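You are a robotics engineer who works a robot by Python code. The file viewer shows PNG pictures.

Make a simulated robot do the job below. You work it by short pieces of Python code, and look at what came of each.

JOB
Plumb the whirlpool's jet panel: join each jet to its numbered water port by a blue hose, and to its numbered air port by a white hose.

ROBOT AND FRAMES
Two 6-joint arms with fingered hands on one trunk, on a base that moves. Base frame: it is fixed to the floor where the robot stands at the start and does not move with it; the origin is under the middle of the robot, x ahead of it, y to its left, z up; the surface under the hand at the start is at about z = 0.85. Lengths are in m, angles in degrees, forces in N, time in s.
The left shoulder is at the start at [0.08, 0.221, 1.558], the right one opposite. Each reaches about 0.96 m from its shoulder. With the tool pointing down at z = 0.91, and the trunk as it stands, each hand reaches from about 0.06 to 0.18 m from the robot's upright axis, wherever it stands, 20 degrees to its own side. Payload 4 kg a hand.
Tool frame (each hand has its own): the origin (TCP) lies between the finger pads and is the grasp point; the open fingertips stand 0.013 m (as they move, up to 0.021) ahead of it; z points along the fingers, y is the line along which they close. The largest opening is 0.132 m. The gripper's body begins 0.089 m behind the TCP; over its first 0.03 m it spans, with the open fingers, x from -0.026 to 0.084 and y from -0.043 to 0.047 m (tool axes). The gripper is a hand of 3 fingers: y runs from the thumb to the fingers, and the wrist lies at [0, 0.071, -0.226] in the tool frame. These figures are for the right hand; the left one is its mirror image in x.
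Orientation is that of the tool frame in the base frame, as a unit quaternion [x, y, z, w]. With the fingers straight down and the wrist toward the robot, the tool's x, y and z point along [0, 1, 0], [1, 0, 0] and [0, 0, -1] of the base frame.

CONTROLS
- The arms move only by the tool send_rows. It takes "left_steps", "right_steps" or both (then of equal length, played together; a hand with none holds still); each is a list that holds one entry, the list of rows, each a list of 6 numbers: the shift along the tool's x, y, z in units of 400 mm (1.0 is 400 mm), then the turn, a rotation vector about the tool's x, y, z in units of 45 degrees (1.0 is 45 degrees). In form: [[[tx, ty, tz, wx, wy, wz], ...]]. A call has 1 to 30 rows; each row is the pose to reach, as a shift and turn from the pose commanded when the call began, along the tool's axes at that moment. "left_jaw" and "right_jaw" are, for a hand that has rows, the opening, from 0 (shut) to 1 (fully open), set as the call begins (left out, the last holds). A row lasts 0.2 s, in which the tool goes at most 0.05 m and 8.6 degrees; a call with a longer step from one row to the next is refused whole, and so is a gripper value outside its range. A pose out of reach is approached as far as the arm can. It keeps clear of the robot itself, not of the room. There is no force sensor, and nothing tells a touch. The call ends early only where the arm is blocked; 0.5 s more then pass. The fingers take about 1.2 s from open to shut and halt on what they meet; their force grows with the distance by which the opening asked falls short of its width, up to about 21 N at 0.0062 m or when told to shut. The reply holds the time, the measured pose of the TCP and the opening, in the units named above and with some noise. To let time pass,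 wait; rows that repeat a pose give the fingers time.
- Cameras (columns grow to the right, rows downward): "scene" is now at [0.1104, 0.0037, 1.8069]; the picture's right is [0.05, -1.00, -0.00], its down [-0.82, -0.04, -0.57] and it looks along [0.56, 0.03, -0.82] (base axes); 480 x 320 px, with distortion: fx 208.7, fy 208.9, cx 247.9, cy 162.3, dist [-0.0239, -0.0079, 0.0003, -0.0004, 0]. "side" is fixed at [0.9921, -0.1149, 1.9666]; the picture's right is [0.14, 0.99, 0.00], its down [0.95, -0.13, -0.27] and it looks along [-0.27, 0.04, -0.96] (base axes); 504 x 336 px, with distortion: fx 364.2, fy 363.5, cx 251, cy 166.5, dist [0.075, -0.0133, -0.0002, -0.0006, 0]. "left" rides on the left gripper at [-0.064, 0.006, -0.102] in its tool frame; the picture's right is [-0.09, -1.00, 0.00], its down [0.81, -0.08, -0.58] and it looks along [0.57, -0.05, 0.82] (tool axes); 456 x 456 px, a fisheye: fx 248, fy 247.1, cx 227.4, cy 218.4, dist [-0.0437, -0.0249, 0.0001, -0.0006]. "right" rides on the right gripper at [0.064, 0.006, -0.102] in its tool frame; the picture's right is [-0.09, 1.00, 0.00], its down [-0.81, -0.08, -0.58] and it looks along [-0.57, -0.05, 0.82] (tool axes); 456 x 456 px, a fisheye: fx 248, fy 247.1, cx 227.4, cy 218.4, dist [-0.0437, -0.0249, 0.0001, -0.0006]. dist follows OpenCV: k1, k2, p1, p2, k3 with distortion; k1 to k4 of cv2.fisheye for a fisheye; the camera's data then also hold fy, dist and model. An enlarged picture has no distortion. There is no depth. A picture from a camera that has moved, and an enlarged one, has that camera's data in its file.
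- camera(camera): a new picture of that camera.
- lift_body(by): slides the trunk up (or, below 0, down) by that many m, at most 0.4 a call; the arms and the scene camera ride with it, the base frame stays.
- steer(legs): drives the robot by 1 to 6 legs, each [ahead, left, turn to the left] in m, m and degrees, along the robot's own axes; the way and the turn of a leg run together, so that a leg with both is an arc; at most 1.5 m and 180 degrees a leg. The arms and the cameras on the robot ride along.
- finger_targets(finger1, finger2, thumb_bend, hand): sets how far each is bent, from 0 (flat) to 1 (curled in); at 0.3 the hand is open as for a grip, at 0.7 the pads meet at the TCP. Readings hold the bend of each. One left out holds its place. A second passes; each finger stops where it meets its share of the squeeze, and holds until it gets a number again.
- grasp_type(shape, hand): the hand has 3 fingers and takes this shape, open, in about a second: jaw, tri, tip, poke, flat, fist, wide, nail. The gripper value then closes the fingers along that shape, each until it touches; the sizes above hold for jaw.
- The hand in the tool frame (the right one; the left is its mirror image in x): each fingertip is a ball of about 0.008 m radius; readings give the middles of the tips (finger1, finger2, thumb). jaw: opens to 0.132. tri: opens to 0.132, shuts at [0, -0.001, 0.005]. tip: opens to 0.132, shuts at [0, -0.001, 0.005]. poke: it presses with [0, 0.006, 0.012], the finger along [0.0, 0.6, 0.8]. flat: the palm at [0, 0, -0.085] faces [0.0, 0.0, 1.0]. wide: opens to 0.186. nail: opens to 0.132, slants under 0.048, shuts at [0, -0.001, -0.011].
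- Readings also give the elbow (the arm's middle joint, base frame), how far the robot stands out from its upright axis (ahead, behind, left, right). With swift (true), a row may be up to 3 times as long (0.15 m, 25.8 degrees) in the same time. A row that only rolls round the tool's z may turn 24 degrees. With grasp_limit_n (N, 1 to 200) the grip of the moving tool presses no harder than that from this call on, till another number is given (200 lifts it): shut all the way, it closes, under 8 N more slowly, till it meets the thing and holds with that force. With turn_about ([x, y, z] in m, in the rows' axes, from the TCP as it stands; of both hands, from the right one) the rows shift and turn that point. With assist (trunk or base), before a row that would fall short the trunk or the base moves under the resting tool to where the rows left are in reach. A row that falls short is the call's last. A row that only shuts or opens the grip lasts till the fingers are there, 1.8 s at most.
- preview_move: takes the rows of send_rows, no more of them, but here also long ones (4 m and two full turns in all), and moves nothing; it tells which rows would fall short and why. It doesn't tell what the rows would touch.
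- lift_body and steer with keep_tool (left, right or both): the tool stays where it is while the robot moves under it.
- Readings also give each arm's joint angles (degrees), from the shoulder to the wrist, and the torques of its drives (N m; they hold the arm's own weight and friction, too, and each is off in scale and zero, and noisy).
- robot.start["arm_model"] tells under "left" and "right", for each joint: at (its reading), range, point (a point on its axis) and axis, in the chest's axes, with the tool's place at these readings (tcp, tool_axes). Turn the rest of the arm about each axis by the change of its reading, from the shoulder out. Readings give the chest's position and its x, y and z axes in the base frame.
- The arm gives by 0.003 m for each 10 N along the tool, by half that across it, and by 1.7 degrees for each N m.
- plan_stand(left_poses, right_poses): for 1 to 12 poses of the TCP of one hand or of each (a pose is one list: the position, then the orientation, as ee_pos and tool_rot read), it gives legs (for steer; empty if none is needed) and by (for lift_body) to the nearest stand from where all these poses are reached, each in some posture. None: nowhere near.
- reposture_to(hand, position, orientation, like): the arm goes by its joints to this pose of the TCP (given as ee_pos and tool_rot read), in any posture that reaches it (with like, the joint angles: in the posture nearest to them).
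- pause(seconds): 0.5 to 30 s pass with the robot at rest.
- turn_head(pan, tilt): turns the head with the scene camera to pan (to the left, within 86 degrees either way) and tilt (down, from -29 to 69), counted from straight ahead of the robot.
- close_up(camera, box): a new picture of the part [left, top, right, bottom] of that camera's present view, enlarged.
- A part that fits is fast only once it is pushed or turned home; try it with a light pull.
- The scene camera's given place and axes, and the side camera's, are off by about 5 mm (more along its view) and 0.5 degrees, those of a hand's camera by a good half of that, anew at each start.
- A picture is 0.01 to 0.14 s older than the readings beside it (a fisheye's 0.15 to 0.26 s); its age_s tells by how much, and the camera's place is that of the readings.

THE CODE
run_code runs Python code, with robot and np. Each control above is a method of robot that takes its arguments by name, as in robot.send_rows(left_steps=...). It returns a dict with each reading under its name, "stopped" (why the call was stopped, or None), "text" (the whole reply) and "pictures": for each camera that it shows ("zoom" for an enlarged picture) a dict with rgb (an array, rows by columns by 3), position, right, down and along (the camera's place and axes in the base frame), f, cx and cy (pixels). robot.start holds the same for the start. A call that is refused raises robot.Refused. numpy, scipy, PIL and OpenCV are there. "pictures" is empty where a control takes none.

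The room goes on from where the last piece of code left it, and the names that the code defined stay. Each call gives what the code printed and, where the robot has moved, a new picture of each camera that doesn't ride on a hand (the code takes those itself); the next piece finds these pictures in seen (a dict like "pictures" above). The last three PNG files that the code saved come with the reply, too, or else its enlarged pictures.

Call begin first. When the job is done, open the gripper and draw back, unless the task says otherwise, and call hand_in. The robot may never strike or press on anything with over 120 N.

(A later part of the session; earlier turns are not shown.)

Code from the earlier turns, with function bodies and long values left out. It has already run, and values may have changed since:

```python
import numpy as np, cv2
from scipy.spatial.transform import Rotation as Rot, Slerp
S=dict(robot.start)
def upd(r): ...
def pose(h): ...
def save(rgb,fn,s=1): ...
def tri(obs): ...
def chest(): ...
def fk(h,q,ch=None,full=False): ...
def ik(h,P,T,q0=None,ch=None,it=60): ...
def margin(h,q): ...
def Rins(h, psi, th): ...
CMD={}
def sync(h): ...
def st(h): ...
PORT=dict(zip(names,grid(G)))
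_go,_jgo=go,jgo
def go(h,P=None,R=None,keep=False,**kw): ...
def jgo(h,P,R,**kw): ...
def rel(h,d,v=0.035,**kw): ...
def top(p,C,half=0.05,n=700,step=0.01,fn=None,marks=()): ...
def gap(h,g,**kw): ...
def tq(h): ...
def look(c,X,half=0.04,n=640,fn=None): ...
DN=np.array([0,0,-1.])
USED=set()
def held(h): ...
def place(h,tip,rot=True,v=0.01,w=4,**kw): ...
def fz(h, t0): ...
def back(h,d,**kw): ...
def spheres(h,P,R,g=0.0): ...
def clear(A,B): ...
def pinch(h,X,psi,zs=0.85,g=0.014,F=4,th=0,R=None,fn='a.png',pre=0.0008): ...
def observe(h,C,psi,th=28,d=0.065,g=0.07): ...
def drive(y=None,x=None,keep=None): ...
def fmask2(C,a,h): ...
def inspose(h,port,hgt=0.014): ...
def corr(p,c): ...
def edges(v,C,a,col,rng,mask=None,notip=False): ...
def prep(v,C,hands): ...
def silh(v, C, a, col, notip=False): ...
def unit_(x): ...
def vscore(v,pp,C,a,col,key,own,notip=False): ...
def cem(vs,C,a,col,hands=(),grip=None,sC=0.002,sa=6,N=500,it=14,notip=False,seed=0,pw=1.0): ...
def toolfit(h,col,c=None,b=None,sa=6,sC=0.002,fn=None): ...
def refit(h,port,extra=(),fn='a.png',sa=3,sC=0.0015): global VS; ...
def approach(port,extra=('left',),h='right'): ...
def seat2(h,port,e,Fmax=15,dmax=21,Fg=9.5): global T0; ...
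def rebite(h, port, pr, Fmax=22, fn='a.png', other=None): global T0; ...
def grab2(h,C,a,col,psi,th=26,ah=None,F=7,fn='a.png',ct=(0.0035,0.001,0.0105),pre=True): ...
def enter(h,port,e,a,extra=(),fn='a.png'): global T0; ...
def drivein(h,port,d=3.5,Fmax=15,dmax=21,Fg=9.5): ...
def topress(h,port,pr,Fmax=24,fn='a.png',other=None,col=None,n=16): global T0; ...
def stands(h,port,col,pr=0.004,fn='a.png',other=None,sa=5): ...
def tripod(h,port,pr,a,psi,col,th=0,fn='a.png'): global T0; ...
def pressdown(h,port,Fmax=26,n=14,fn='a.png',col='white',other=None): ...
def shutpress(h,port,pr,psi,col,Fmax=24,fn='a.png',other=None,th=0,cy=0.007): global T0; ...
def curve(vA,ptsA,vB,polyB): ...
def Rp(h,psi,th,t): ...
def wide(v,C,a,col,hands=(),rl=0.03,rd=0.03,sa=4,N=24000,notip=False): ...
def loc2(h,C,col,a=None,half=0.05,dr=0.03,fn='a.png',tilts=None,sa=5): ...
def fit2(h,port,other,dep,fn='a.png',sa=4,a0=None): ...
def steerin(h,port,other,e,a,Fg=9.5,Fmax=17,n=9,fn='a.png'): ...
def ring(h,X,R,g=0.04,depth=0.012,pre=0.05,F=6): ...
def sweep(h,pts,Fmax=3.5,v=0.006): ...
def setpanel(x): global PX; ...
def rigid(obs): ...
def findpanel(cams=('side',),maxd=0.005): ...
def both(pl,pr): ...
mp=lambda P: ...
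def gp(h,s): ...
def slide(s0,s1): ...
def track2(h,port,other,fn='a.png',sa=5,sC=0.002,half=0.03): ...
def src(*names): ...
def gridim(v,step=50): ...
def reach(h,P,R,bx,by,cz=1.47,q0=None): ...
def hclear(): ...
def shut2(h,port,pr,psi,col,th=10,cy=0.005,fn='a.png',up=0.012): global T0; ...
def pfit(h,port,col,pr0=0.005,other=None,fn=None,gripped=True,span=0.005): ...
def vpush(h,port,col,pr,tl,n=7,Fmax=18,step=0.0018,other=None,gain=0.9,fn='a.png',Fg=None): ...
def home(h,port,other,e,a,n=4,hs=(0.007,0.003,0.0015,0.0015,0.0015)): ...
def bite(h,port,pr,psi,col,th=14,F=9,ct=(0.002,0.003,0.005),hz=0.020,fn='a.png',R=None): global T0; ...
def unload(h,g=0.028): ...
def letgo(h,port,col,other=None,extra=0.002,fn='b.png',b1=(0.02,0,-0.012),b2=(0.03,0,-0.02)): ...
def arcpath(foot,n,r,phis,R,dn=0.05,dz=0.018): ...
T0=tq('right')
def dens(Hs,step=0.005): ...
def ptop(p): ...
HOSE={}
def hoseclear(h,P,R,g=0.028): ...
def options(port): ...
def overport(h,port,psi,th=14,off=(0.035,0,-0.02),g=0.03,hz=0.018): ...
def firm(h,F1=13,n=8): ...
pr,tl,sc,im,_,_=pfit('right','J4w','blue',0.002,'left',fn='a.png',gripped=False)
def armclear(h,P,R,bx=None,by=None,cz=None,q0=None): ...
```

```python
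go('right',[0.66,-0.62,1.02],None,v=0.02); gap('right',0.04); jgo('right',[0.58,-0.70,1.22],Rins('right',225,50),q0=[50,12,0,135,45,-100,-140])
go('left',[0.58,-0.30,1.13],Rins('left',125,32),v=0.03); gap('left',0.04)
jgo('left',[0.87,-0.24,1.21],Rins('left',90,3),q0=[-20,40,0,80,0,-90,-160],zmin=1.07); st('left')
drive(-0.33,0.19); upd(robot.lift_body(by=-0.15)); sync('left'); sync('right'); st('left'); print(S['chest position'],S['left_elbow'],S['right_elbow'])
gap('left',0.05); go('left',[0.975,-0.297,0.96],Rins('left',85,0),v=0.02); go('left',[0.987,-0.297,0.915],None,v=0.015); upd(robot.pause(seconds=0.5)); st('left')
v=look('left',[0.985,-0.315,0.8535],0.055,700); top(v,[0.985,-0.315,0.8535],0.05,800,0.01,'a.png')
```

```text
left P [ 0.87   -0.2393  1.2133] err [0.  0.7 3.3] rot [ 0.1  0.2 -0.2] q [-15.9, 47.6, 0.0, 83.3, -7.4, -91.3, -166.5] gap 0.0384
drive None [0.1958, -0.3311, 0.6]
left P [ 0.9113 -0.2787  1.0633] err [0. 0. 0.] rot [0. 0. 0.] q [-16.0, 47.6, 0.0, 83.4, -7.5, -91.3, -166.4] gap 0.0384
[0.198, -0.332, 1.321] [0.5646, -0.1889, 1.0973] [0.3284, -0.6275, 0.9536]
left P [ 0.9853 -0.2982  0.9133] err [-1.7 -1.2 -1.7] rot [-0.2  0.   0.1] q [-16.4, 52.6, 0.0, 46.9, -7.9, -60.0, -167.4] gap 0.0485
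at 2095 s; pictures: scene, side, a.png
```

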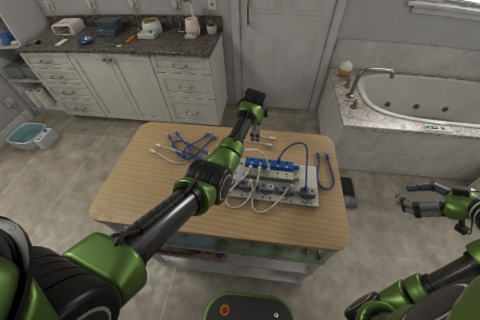

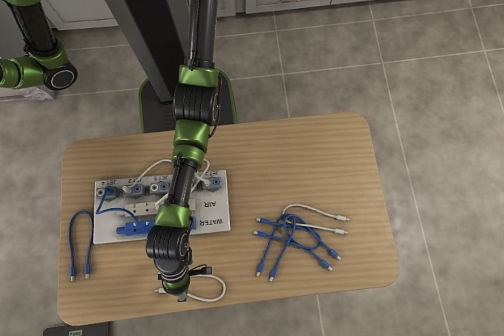

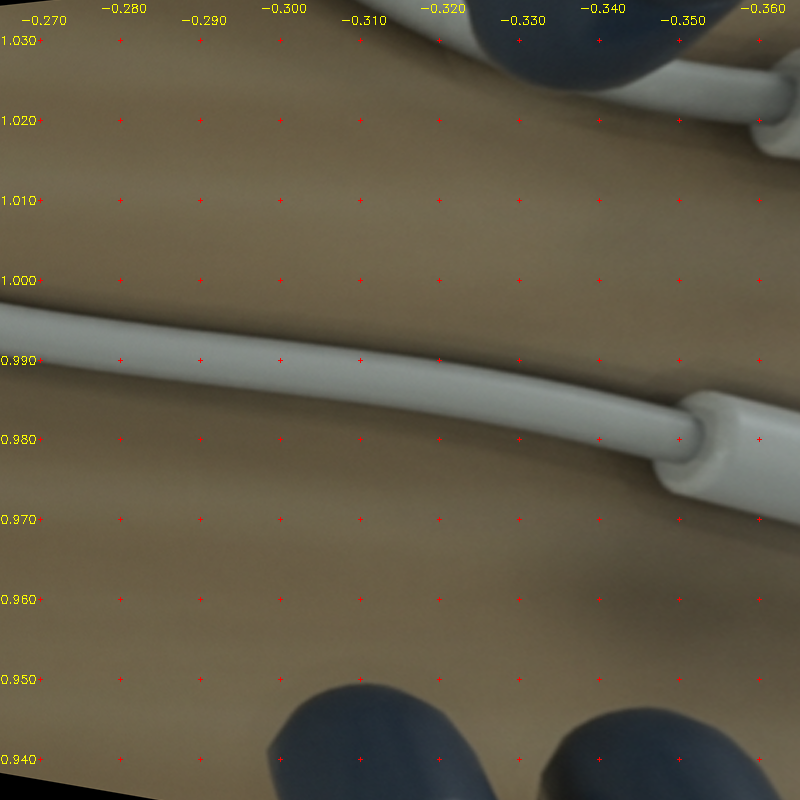

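```python
pinch('left',(0.990,-0.296),83,g=0.015,pre=0.0015); st('left')
```

```text
[ 0.9924 -0.2966  0.8652] [[-0.0116, 0.0075, 0.0063], [0.0121, 0.006, 0.006], [-0.0003, -0.0108, 0.0049]]
[ 0.9914 -0.2965  0.8673] [[-0.0116, 0.0075, 0.0063], [0.0121, 0.006, 0.006], [-0.0003, -0.0108, 0.0049]]
0.0002 [[-0.0116, 0.0075, 0.0063], [0.0121, 0.006, 0.006], [-0.0003, -0.0108, 0.0049]]
left P [ 0.9904 -0.2959  0.8795] err [ 1.87  0.03 -2.3 ] rot [-0.  -0.2  0. ] q [-15.9, 53.6, 0.0, 39.4, -6.8, -53.2, -169.4] gap 0.0002
at 2106 s; pictures: scene, side, a.png
```

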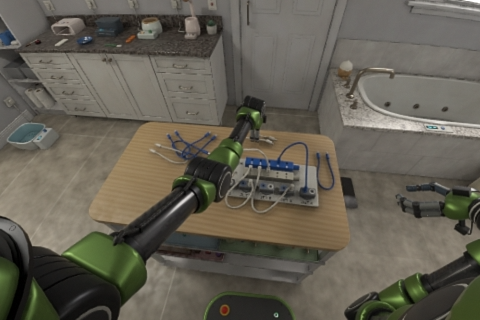

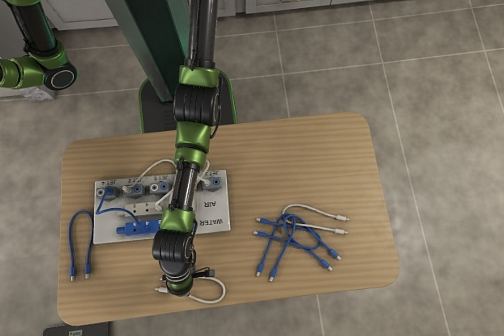

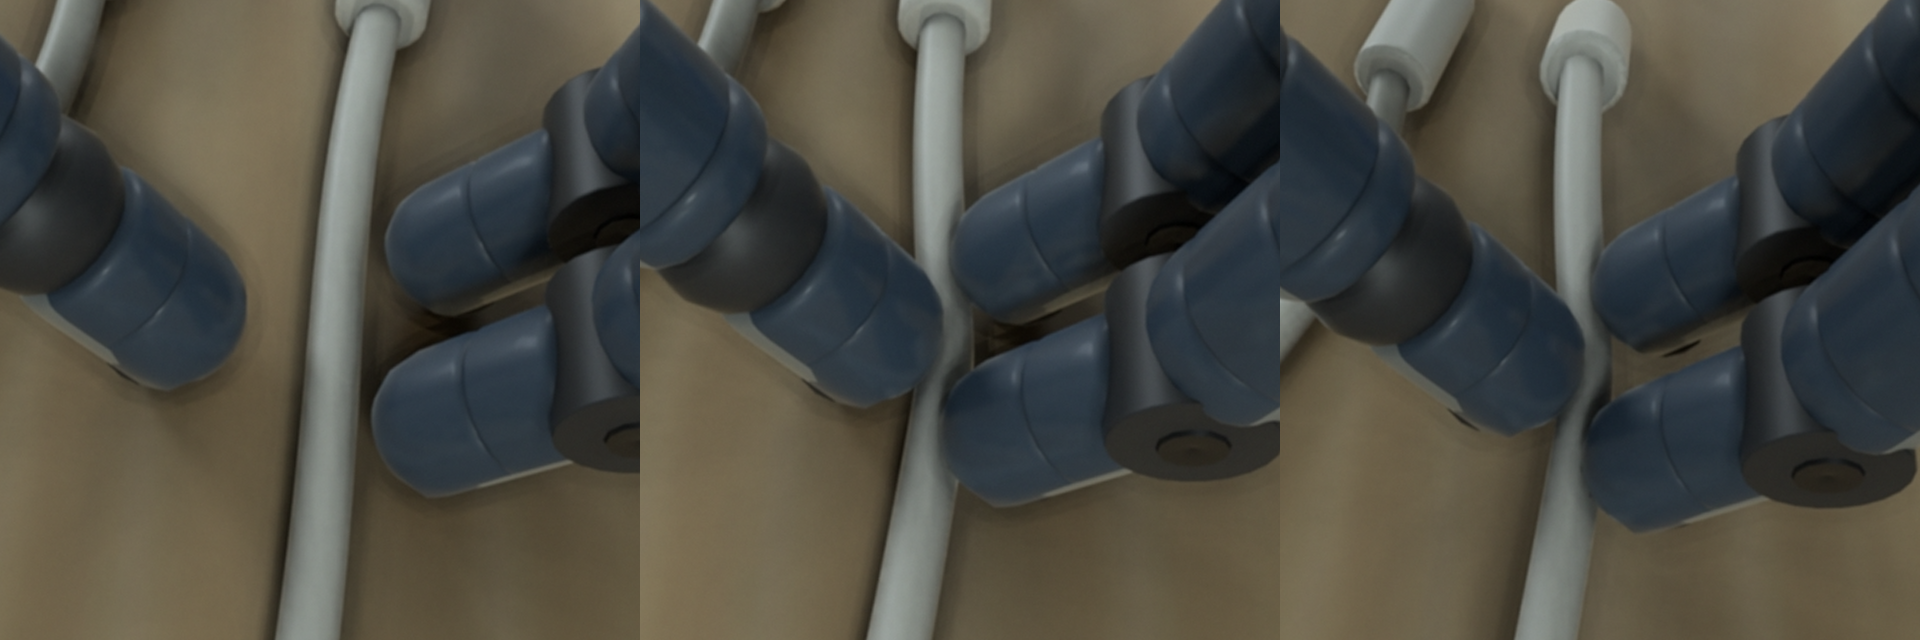

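```python
go('left',[0.955,-0.29,0.96],Rins('left',88,0),v=0.012); print(S['left_fingertips'])
r=upd(robot.lift_body(by=0.15)); sync('left'); sync('right'); print(S['left_fingertips'])
go('left',[0.92,-0.28,1.21],Rins('left',88,30),v=0.012,w=3); upd(robot.pause(seconds=1.5)); st('left'); print(S['left_fingertips'],S['chest position'])
P=pose('left')[0]
vs=[look('scene',P-[0,0,0.12],0.18),look('side',P-[0,0,0.12],0.18),look('right',P-[0,0,0.12],0.18)]; save(np.hstack([gridim(v) for v in vs]),'a.png')
```

```text
[[-0.0116, 0.0075, 0.0063], [0.0121, 0.006, 0.006], [-0.0003, -0.0108, 0.0049]]
[[-0.0116, 0.0075, 0.0063], [0.0121, 0.006, 0.006], [-0.0003, -0.0108, 0.0049]]
left P [ 0.9193 -0.2783  1.2103] err [-0.7  1.7  0.3] rot [-0.  -0.1  0.2] q [-5.9, 43.7, 0.0, 84.7, 20.2, -83.5, -159.3] gap 0.0002
[[-0.0116, 0.0075, 0.0063], [0.0121, 0.006, 0.006], [-0.0003, -0.0108, 0.0049]] [0.199, -0.3308, 1.469]
at 2116 s; pictures: scene, side, a.png
```

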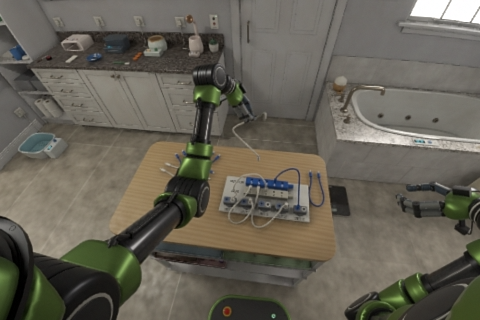

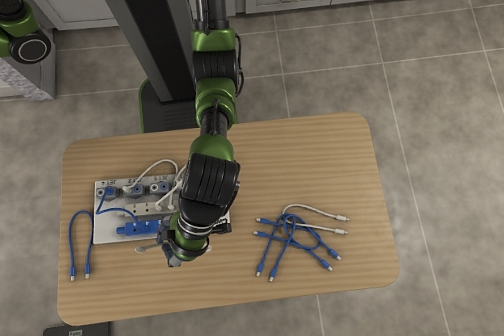

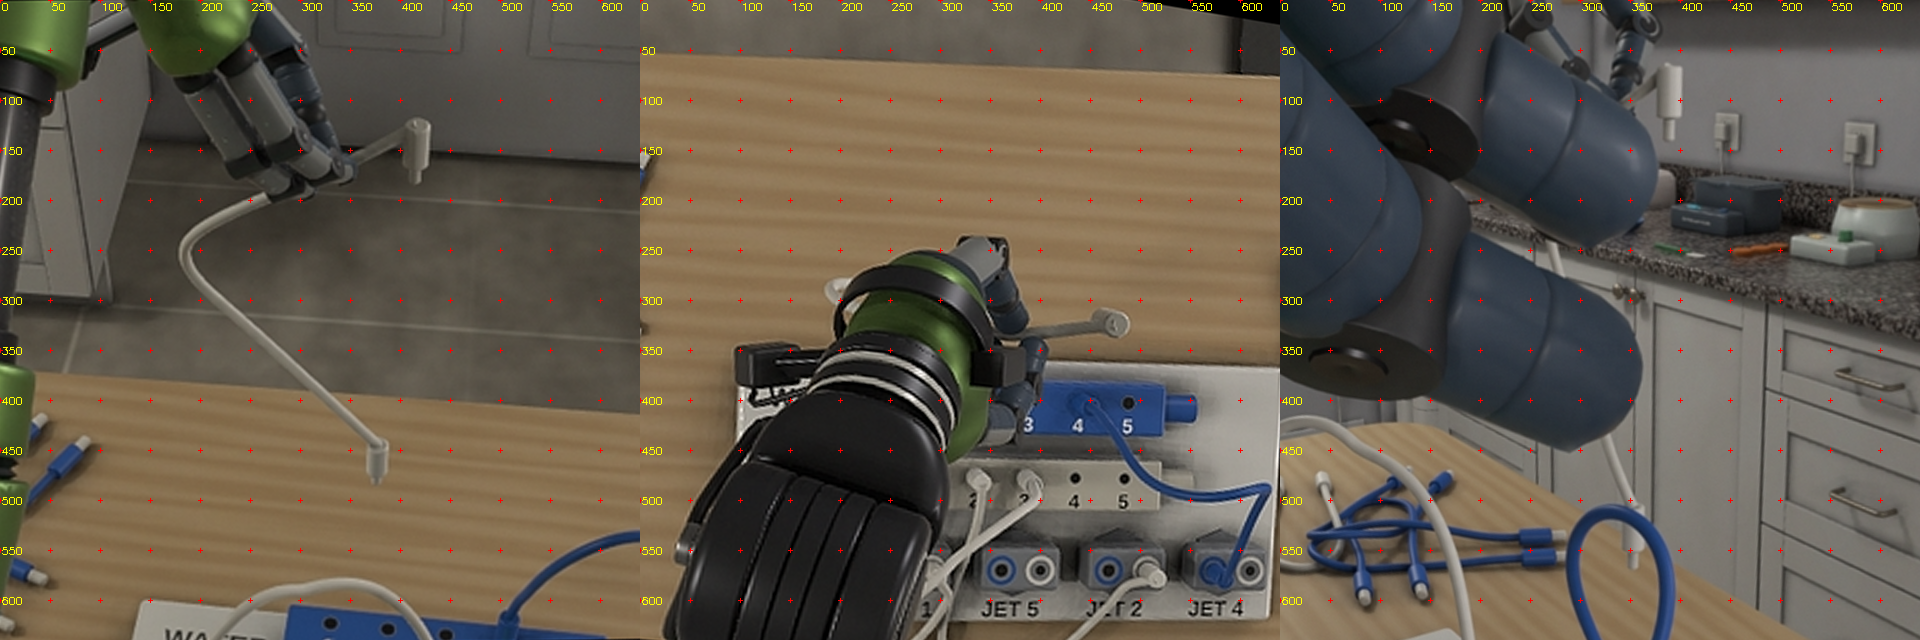

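```python
CA,r1=tri([(vs[0],(378,460)),(vs[2],(353,530))]); P,R=pose('left'); OFFA=CA-P; print(CA,r1,OFFA)
drive(-0.29,0.15); st('left'); print(S['left_fingertips'])
def sweepclear(h,port,psi,th,hs=(0.018,0.035,0.06,0.08),dxy=(0,0)):
    R=Rins(h,psi,th); s=1 if h=='right' else -1
    return [hoseclear(h,PORT[port]+[dxy[0],dxy[1],z]-R@[s*0.002,0.003,0.005],R) for z in hs]
for psi in (222,230,238):
    for th in (13,25): print(psi,th,sweepclear('right','A4',psi,th))
for psi in (230,245): print(psi,sweepclear('right','A4',psi,25,hs=(0.07,0.09),dxy=(-0.04,0.0)),sweepclear('right','A4',psi,25,hs=(0.07,0.09),dxy=(-0.06,-0.01)))
```

```text
[ 0.9148 -0.3149  0.9764] [0.0014 0.0014] [-0.0045 -0.0366 -0.2339]
drive None [0.1507, -0.2844, 0.7]
left P [ 0.8752 -0.2393  1.2098] err [0. 0. 0.] rot [0. 0. 0.] q [-5.9, 43.7, 0.0, 84.8, 20.1, -83.5, -159.3] gap 0.0002
[[-0.0116, 0.0075, 0.0063], [0.0121, 0.006, 0.006], [-0.0003, -0.0108, 0.0049]]
222 13 [{'B4': 4, 'W3': 1, 'plug': -2}, {'B4': 4, 'W3': 2, 'plug': 8}, {'B4': 3, 'W3': 5, 'plug': 30}, {'B4': -1, 'W3': 11, 'plug': 50}]
222 25 [{'B4': 19, 'W3': 3, 'plug': 0}, {'B4': 15, 'W3': 4, 'plug': 10}, {'B4': 10, 'W3': 7, 'plug': 33}, {'B4': 4, 'W3': 14, 'plug': 51}]
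230 13 [{'B4': 0, 'W3': 5, 'plug': 0}, {'B4': 0, 'W3': 5, 'plug': 9}, {'B4': -4, 'W3': 8, 'plug': 31}, {'B4': -9, 'W3': 14, 'plug': 50}]
230 25 [{'B4': 12, 'W3': 6, 'plug': 2}, {'B4': 8, 'W3': 6, 'plug': 11}, {'B4': 3, 'W3': 9, 'plug': 34}, {'B4': -1, 'W3': 16, 'plug': 52}]
238 13 [{'B4': -4, 'W3': 9, 'plug': 3}, {'B4': -3, 'W3': 8, 'plug': 10}, {'B4': -10, 'W3': 10, 'plug': 32}, {'B4': -13, 'W3': 16, 'plug': 51}]
238 25 [{'B4': 4, 'W3': 9, 'plug': 4}, {'B4': 0, 'W3': 9, 'plug': 13}, {'B4': -4, 'W3': 12, 'plug': 35}, {'B4': -9, 'W3': 18, 'plug': 54}]
230 [{'B4': 28, 'W3': 42, 'plug': 60}, {'B4': 25, 'W3': 45, 'plug': 73}] [{'B4': 24, 'W3': 64, 'plug': 51}, {'B4': 32, 'W3': 67, 'plug': 67}]
245 [{'B4': 19, 'W3': 43, 'plug': 55}, {'B4': 17, 'W3': 49, 'plug': 70}] [{'B4': 30, 'W3': 60, 'plug': 49}, {'B4': 31, 'W3': 65, 'plug': 65}]
at 2118 s; pictures: scene, side
```

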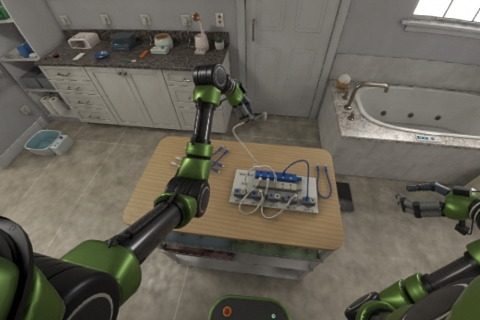

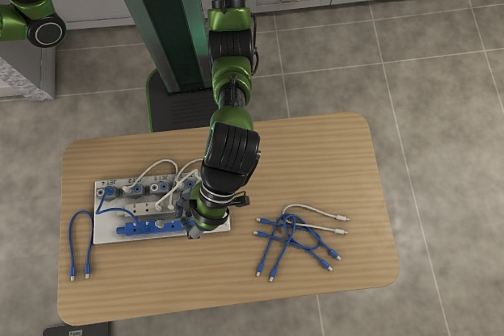

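```python
def carry(h,C,T,dpsi=0,wait=0):
    global OFFA
    P,R=pose(h); Rz=Rot.from_euler('z',dpsi,degrees=True).as_matrix()
    go(h,np.array(T)+Rz@(P-C),Rz@R,v=0.01,w=2.5); OFFA=Rz@OFFA
    if wait: upd(robot.pause(seconds=wait))
def CAh(h): return pose(h)[0]+OFFA
carry('left',CAh('left'),[0.845,-0.35,0.972],-12); st('left')
carry('left',CAh('left'),[0.805,-0.385,0.968],-6); carry('left',CAh('left'),[0.772,-0.398,0.962],0,1); st('left'); print(S['left_fingertips'])
T=CAh('left'); R=Rins('right',228,28); Pr=T-R@(np.array([0,0,0.009])+0.075*np.array([-0.62,-0.04,0.78])); print(Pr,hoseclear('right',Pr,R,0.05))
gap('right',0.05); jgo('right',Pr+[-0.07,-0.05,0.04],R); go('right',Pr,R,v=0.015); upd(robot.pause(seconds=1))
C,a=loc2('right',T,'white')
```

```text
left P [ 0.8558 -0.3142  1.2061] err [-1.2205  0.9096  0.1843] rot [-0.1  0.1  0. ] q [-12.1, 45.6, 0.0, 80.2, 24.1, -82.8, -164.5] gap 0.0002
left P [ 0.7867 -0.3647  1.1956] err [-0.9017 -0.1428 -0.3157] rot [ 0.1  0.  -0.1] q [-17.9, 39.2, 0.0, 90.7, 24.2, -86.7, -163.2] gap 0.0002
[[-0.0116, 0.0075, 0.0063], [0.0121, 0.006, 0.006], [-0.0003, -0.0108, 0.0049]]
[ 0.7202 -0.4502  0.9995] {'B4': 22, 'W3': 103, 'plug': 67}
found 28.7 31.0 [ 0.7702 -0.3982  0.9651] [-0.002  0.001 -1.   ] [(107, 0.01)]
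at 2136 s; pictures: scene, side, a.png
```

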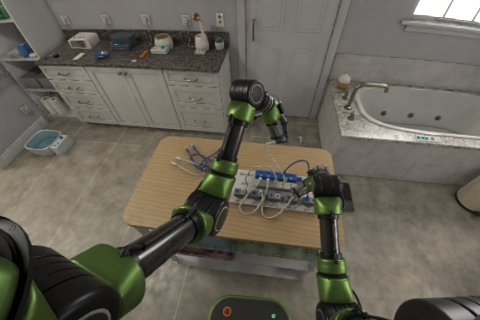

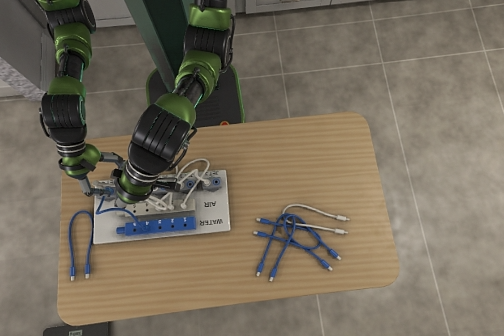

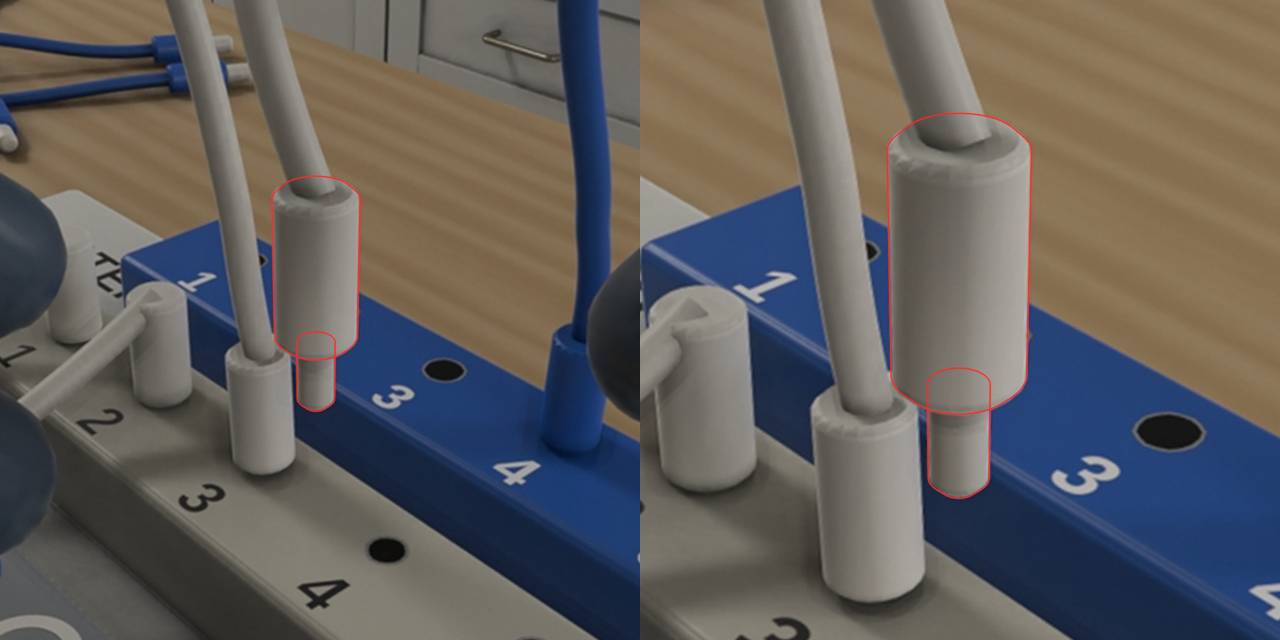

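```python
grab2('right',C,DN,'white',232,th=25,F=6.5); print(S['left_fingertips'],hclear())
P2,R2=inspose('right','A4',0.0); print(hoseclear('right',P2,R2,0.005))
```

```text
clear 0.063
found 28.1 28.6 [ 0.7722 -0.3949  0.9623] [-0.029 -0.034 -0.999] [(107, 0.02)]
grip err [ 0.1 -1.   0.7] [ 0.41 -0.01  0.91] 23.2 [(91, 0.01)]
[[11.7, 11.1, 6.0], [-12.1, 4.0, 3.6], [-0.5, -10.8, 3.7]]
  hold [3.6 0.1 8.1] [ 0.31 -0.21  0.93] 11.2 [(50, 0.03)] [13.8 13.6 12. ]
[[-0.0116, 0.0075, 0.0063], [0.0121, 0.006, 0.006], [-0.0003, -0.0108, 0.0049]] 0.0628
{'B4': -20, 'W3': 7, 'plug': 10}
at 2142 s; pictures: scene, side, a.png
```

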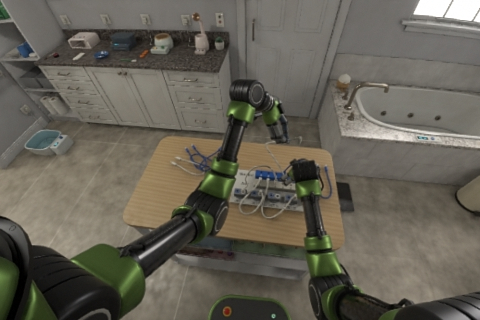

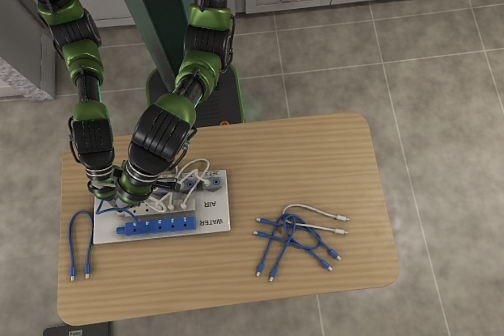

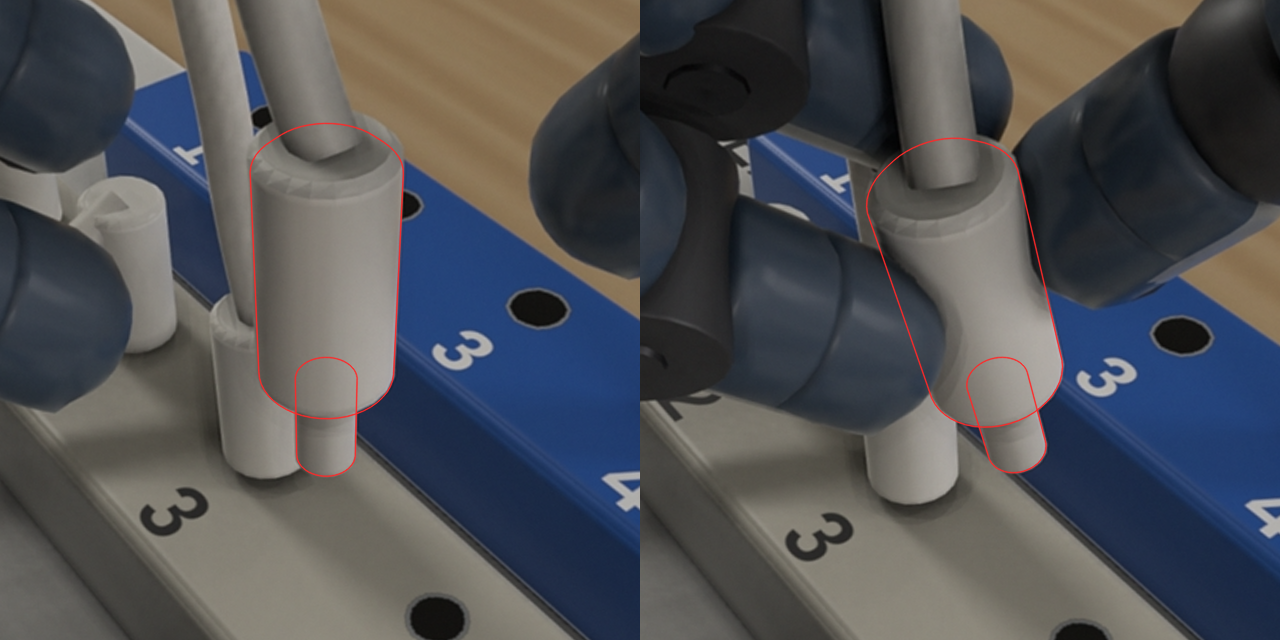

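```python
rel('left',[0.025,0.012,-0.035],v=0.01)
def yaw(h,deg,X=None):
    P,R=CMD[h]; X=held(h)[0] if X is None else X; Rz=Rot.from_euler('z',deg,degrees=True).as_matrix(); _go(h,X+Rz@(P-X),Rz@R,v=0.006,w=3)
yaw('right',-7)
P2,R2=inspose('right','A4',0.0); print(hoseclear('right',P2,R2,0.005),clear(spheres('right',P2,R2,0.005),spheres('left',*pose('left'),0)))
place('right',PORT['A4']+[0,0,0.012],v=0.006); upd(robot.pause(seconds=0.5)); e,a=refit('right','A4',(),sa=5,sC=0.002)
if np.hypot(*e[:2])<6: e,a=home('right','A4',None,e,a,hs=(0.005,0.003,0.002,0.002))
print(S['left_fingertips'],hclear())
```

```text
{'B4': -13, 'W3': 5, 'plug': 10} 0.04045401161303461
  hold [ 5.7 -0.6  7.7] [ 0.33 -0.21  0.92] 13.1 [(58, 0.06)] [13.1 15.6 12.1]
tip-port [-2.9  0.3 13.2] a [-0.01  -0.008 -1.   ] [([-0.1, -0.1], 0.84)] 5
  hold [4.2 1.6 7.8] [ 0.32 -0.21  0.92] 17.0 [(54, 0.02)] [12.2 14.  13.6]
tip-port [ 0.4 -0.8  3.9] a [-0.003 -0.008 -1.   ] [([-0.1, 0.0], 0.58)] 4
  hold [4.1 2.  8.9] [ 0.32 -0.22  0.92] 16.6 [(56, 0.03)] [12.  13.5 14.2]
tip-port [-0.3 -0.7  3. ] a [-0.004 -0.01  -1.   ] [([-0.1, 0.1], 0.53)] 4
  hold [5.3 0.4 9.2] [ 0.33 -0.22  0.92] 16.4 [(56, 0.03)] [12.5 14.5 13. ]
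tip-port [0.8 0.5 1.8] a [-0.006 -0.016 -1.   ] [([-0.1, 0.0], 0.54)] 4
  hold [4.5 1.8 8.8] [ 0.34 -0.2   0.92] 16.1 [(52, 0.04)] [11.9 13.8 14. ]
tip-port [0.5 0.8 0.7] a [-0.023 -0.015 -1.   ] [([-0.1, 0.0], 0.51)] 4
[[-0.0116, 0.0075, 0.0063], [0.0121, 0.006, 0.006], [-0.0003, -0.0108, 0.0049]] 0.0389
at 2153 s; pictures: scene, side, a.png
```

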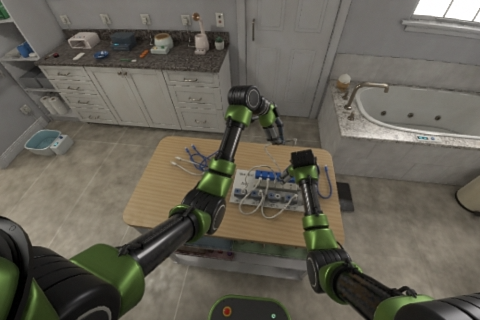

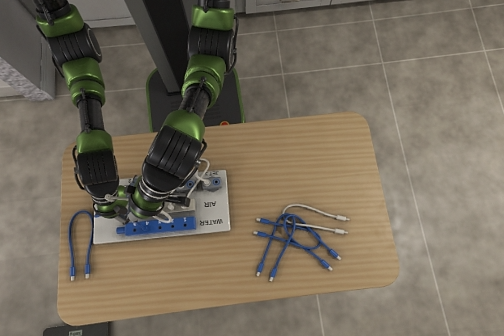

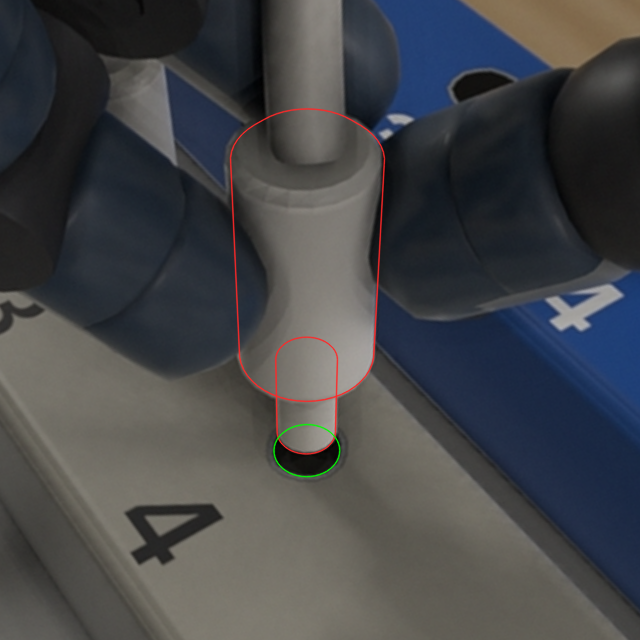

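```python
T0=tq('right'); rel('right',[-e[0]*0.0006,-e[1]*0.0006,-(e[2]+5.5)/1000],v=0.0015); print('F',fz('right',T0))
pr,tl,sc,im,_,_=pfit('right','A4','white',0.008,None,fn='b.png'); print(pr,tl,sc)
if pr<0.0102: pr,tl=vpush('right','A4','white',pr,tl,n=6,Fmax=17,step=0.0028,gain=0.8,Fg=9)
```

```text
F [-0.6 -0.2  2.5]
0.009451177895106293 [1.7706 1.6901] 8.706906729602666
pr 7.7 lean [0.5 0.9] sc 8 F [-0.4 -0.3  4.2] err [ 0.7 -0.9  1.8] [[12.0, 13.0, 5.0], [-11.0, 3.0, 3.0], [-0.0, -10.0, 3.0]]
pr 5.7 lean [-0.2  2.4] sc 9 F [-0.6 -0.3  5. ] err [ 0.3 -0.   4. ] [[12.0, 13.0, 5.0], [-11.0, 3.0, 3.0], [-0.0, -10.0, 3.0]]
pr 4.3 lean [-0.7  1.7] sc 8 F [-0.5 -0.1  8.1] err [-0.7  1.   4.6] [[12.0, 13.0, 5.0], [-11.0, 3.0, 3.0], [0.0, -9.0, 2.0]]
pr 3.6 lean [-0.8  1.6] sc 7 F [-0.6 -0.1  9.9] err [-0.3  0.5  6.2] [[12.0, 13.0, 5.0], [-11.0, 3.0, 3.0], [0.0, -9.0, 2.0]]
pr 3.6 lean [-0.7  1. ] sc 7 F [-1.1 -0.1 11.3] err [-0.8 -0.1  6.5] [[12.0, 13.0, 5.0], [-11.0, 3.0, 3.0], [0.0, -8.0, 3.0]]
pr 3.5 lean [-0.7  0.3] sc 8 F [-1.5 -0.9 12.1] err [ 0.1 -0.1  7.1] [[12.0, 13.0, 5.0], [-11.0, 3.0, 3.0], [0.0, -8.0, 3.0]]
at 2159 s; pictures: scene, side, b.png, a.png
```

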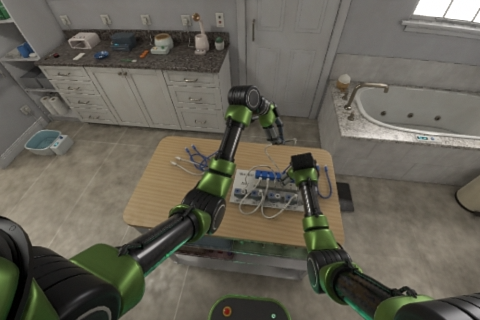

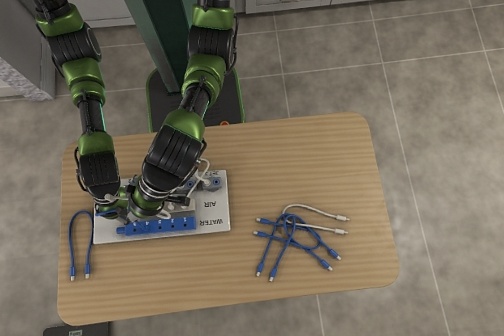

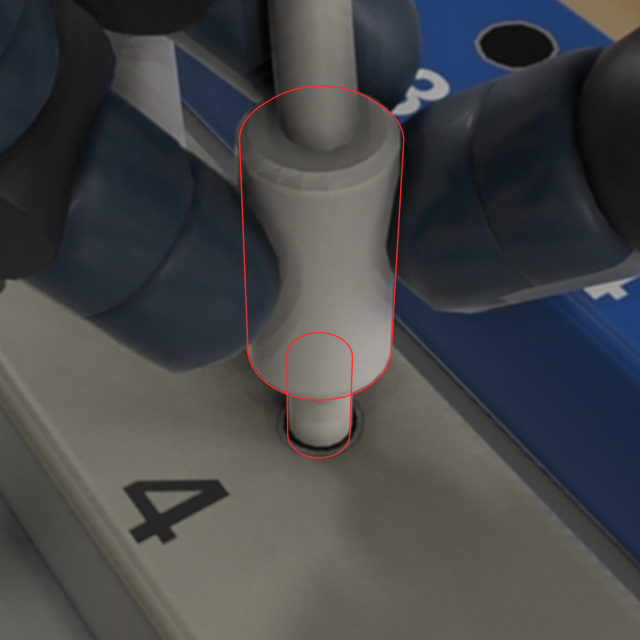

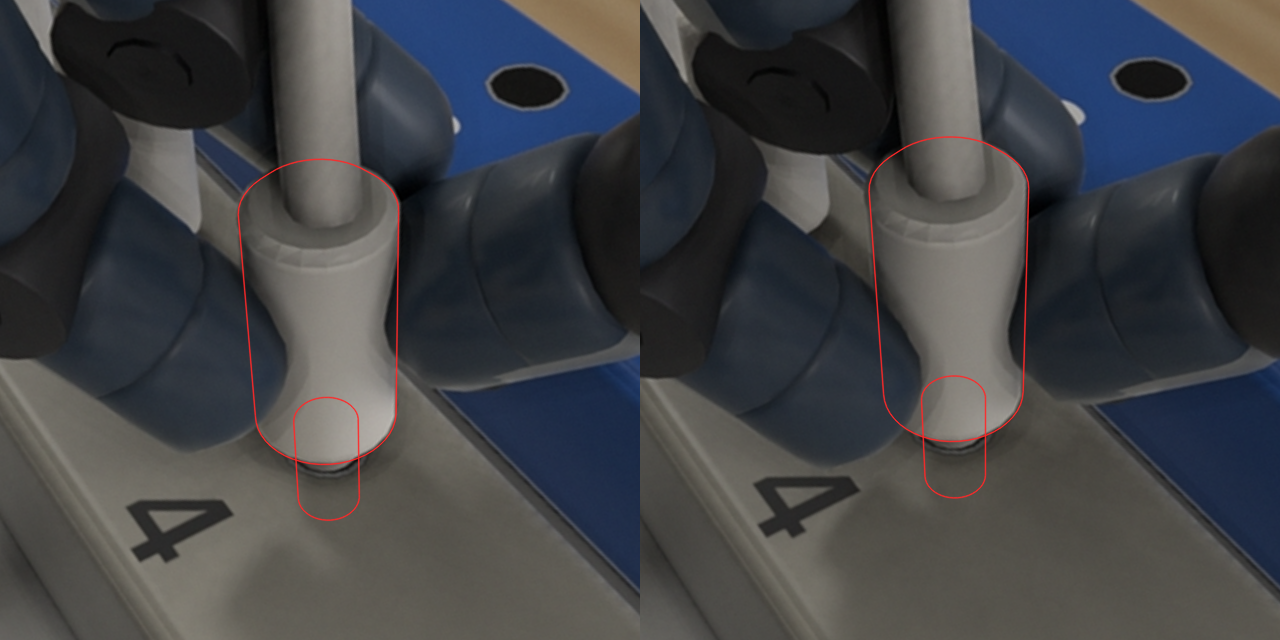

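```python
def reseat(h,port,col,psi,other=None,th=14,pr0=0.004,n=7,Fg=10.5,fn='a.png',hz=0.020):
    USED.add(port); unload(h); rel(h,[0,0,0.004],v=0.003)
    pr,tl,sc,im,_,_=pfit(h,port,col,pr0,other,fn='b.png',gripped=False); print('stands %.1f'%(pr*1000),tl.round(1),round(sc))
    assert sc>7 and pr<0.009
    if pr<0.0006: return pr
    bite(h,port,pr,psi,col,th=th,fn=None,hz=hz)
    pr,tl,sc,im,_,_=pfit(h,port,col,pr,other); print('bitten %.1f'%(pr*1000),tl.round(1),round(sc))
    pr,tl=vpush(h,port,col,pr,tl,n=n,Fmax=19,step=0.0028,other=other,gain=0.8,Fg=Fg,fn=fn); return pr
pr=reseat('right','A4','white',230,th=16)
```

```text
unloaded 1.9 [[12.0, 23.0, 6.0], [-12.0, 22.0, 5.0], [0.0, -24.0, 4.0]]
stands 4.1 [0.1 0.7] 17
servo [ 0.4  0.2 -1.1] 6
[[12.0, 13.1, 6.5], [-11.9, 4.7, 4.0], [-0.7, -6.5, 4.5]] [-0.5 -0.4 -0.6]
bitten 4.3 [-3.9  2.6] 5
pr 4.5 lean [-3.8  0.9] sc 6 F [-1.8  0.4  3.9] err [ 0.4 -0.7  3.4] [[12.0, 13.0, 6.0], [-12.0, 5.0, 4.0], [-0.0, -7.0, 2.0]]
pr 4.2 lean [-3.7  0.4] sc 5 F [-3.7 -0.6  9.2] err [ 1.2 -1.1  4.3] [[12.0, 15.0, 6.0], [-12.0, 4.0, 4.0], [-0.0, -6.0, 3.0]]
pr 3.6 lean [0.  1.3] sc 7 F [-4.6 -0.6 12.3] err [ 0.5 -0.7  7.2] [[12.0, 15.0, 6.0], [-12.0, 4.0, 4.0], [0.0, -7.0, 2.0]]
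pr -0.0 lean [-2.6 -0.6] sc 5 F [-5.1 -0.5 11.3] err [ 2.3 -1.2  4.9] [[12.0, 15.0, 6.0], [-12.0, 4.0, 4.0], [1.0, -5.0, 2.0]]
at 2172 s; pictures: scene, side, b.png, a.png
```

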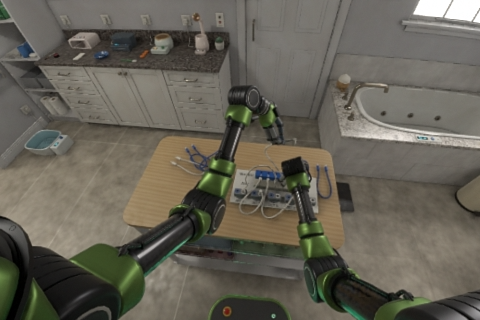

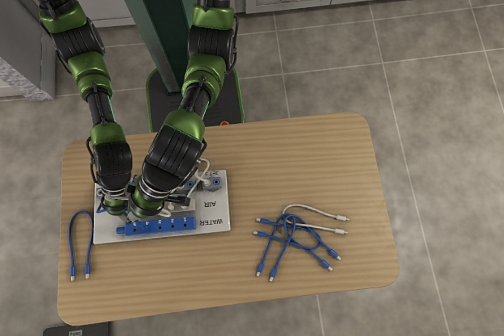

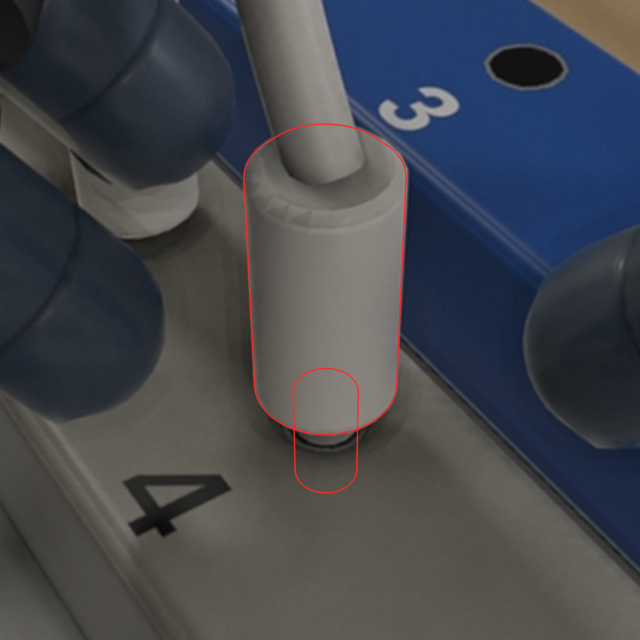

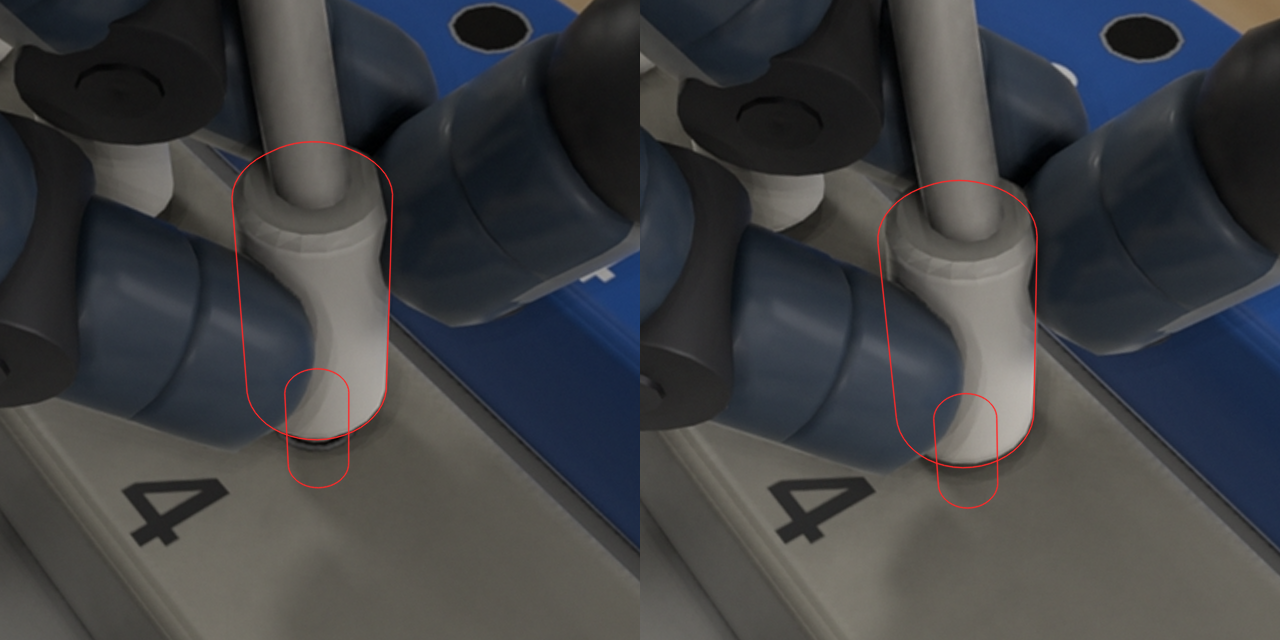

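```python
def letgo(h,port,col,other=None,extra=0.002,fn='b.png',b1=(0.02,0,-0.012),b2=(0.025,0,-0.016)):
    if extra: rel(h,[0,0,-extra],v=0.002); print('F',fz(h,T0))
    unload(h); USED.add(port); back(h,b1,v=0.008)
    if b2: back(h,b2,v=0.012)
    pr,tl,sc,im,_,_=pfit(h,port,col,0.002,other,fn=fn,gripped=False); print(port,'proud %.1f'%(pr*1000),tl.round(1),round(sc))
letgo('right','A4','white'); st('right'); print(S['left_fingertips'])
Bt=np.array([0.675,-0.585,1.02]); RL=Rins('left',58,8); PL=Bt+np.array([0.019,0.046,0.012])
print(ik('left',PL,RL)[0].round(),ik('right',Bt+[0,0,0.01],Rins('right',248,24))[0].round(),ik('right',PORT['J4a']+[0,0,0.03],Rins('right',258,14))[0].round())
v=look('scene',[0.78,-0.42,1.0],0.2,800,'a.png')
```

```text
F [-5.2 -0.4 12.3]
unloaded 1.3 [[11.0, 22.0, 5.0], [-13.0, 22.0, 5.0], [0.0, -22.0, 4.0]]
A4 proud -0.2 [-0.5  0.6] 19
right P [ 0.763  -0.4373  0.9326] err [0.1638 1.1251 0.727 ] rot [ 0.3  0.1 -0.2] q [-8.5, 9.4, 0.0, 94.6, -22.1, -67.3, -123.0] gap 0.0283
[[-0.0116, 0.0075, 0.0063], [0.0121, 0.006, 0.006], [-0.0003, -0.0108, 0.0049]]
[ -44.   36.    0.   72.   -2.  -67. -165.] [  22.    3.    0.  118.   18.  -78. -167.] [   8.    5.    0.   99.    9.  -63. -172.]
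at 2178 s; pictures: scene, side, b.png, a.png
```

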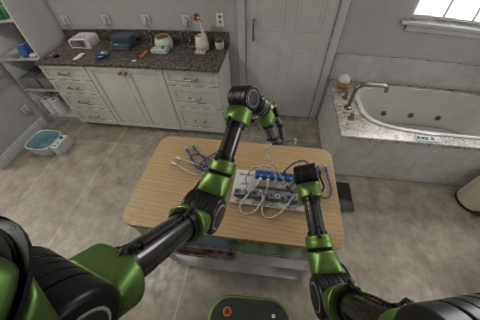

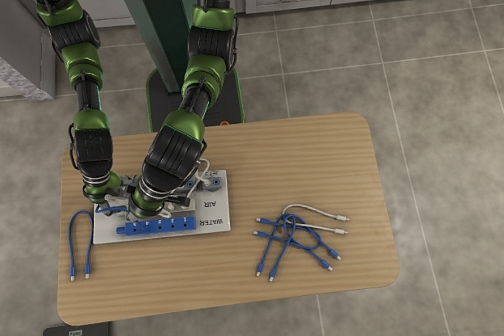

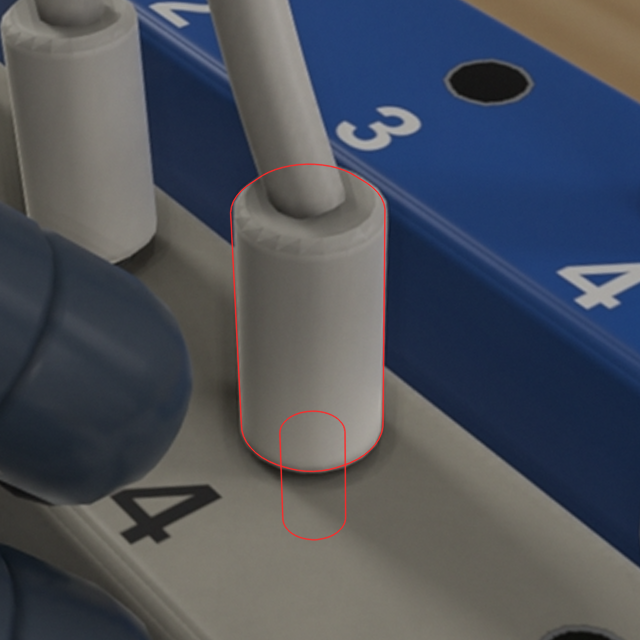

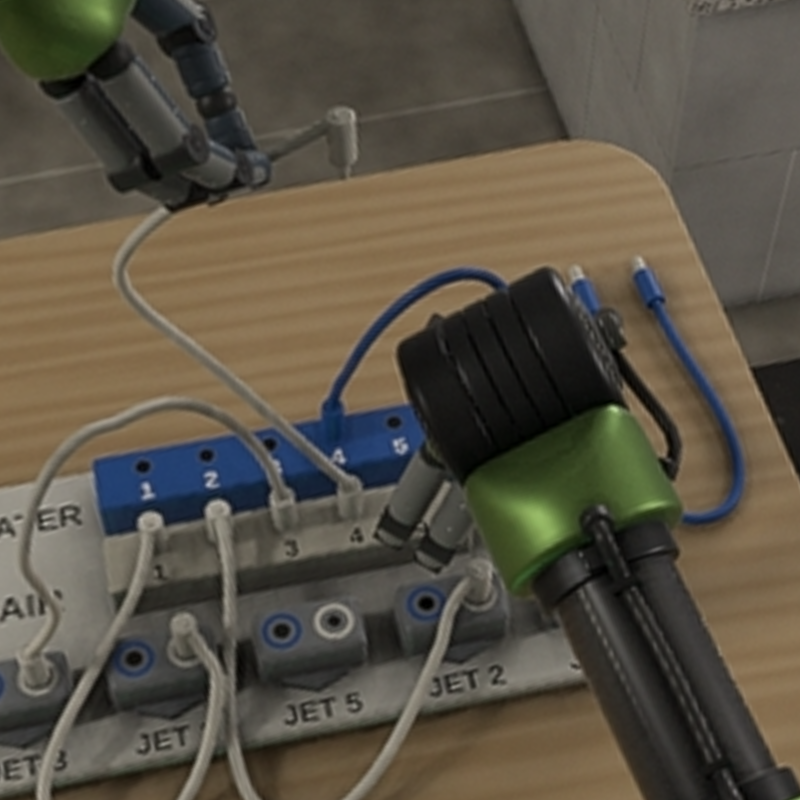

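```python
go('right',[0.735,-0.432,0.965],None,v=0.008); go('right',[0.68,-0.45,0.99],None,v=0.015); go('right',[0.62,-0.58,1.04],Rins('right',235,25),v=0.025)
drive(-0.35,None,keep='left'); st('left'); print(S['left_fingertips'])
observe('right',Bt,238,d=0.085,g=0.06); st('right')
go('left',[0.745,-0.42,1.135],Rins('left',68,22),v=0.012,w=3); print(S['left_fingertips'])
print(ik('left',PL,RL)[0].round()); RL=Rins('left',61,8)
go('left',PL,RL,v=0.012,w=3); upd(robot.pause(seconds=1.5)); print(S['left_fingertips'],hclear()); st('left')
P,R=pose('left'); C,a=loc2('right',P+R@[0.05,0,0.005]-[0,0,0.015],'white',sa=2)
v=look('side',[0.74,-0.45,0.95],0.2,800,'b.png')
```

```text
drive None [0.1483, -0.357, 0.4]
left P [ 0.8105 -0.3553  1.1617] err [0. 0. 0.] rot [0. 0. 0.] q [-9.7, 37.2, 0.0, 87.9, 29.8, -85.4, -171.2] gap 0.0002
[[-0.0116, 0.0075, 0.0063], [0.0121, 0.006, 0.006], [-0.0003, -0.0108, 0.0049]]
right P [ 0.6277 -0.6519  1.0625] err [-1.0255  0.7386  0.7552] rot [-0.1  0.1  0.1] q [25.2, -4.7, 0.0, 130.7, 16.2, -81.0, -158.5] gap 0.0594
[[-0.0116, 0.0075, 0.0063], [0.0121, 0.006, 0.006], [-0.0003, -0.0108, 0.0049]]
[ -39.   29.    0.   84.    2.  -72. -170.]
[[-0.0119, 0.006, 0.0053], [0.0121, 0.006, 0.006], [-0.0003, -0.0108, 0.0049]] 0.089
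left P [ 0.6952 -0.5393  1.0357] err [ 1.2 -0.3  3.7] rot [-0.1 -0.1 -0.2] q [-39.8, 28.3, 0.0, 85.5, -0.5, -72.9, -166.9] gap 0.0002
found 27.9 25.3 [ 0.6739 -0.5893  1.0221] [-0.009 -0.007 -1.   ] [(106, 0.02)]
at 2196 s; pictures: scene, side, a.png, b.png
```

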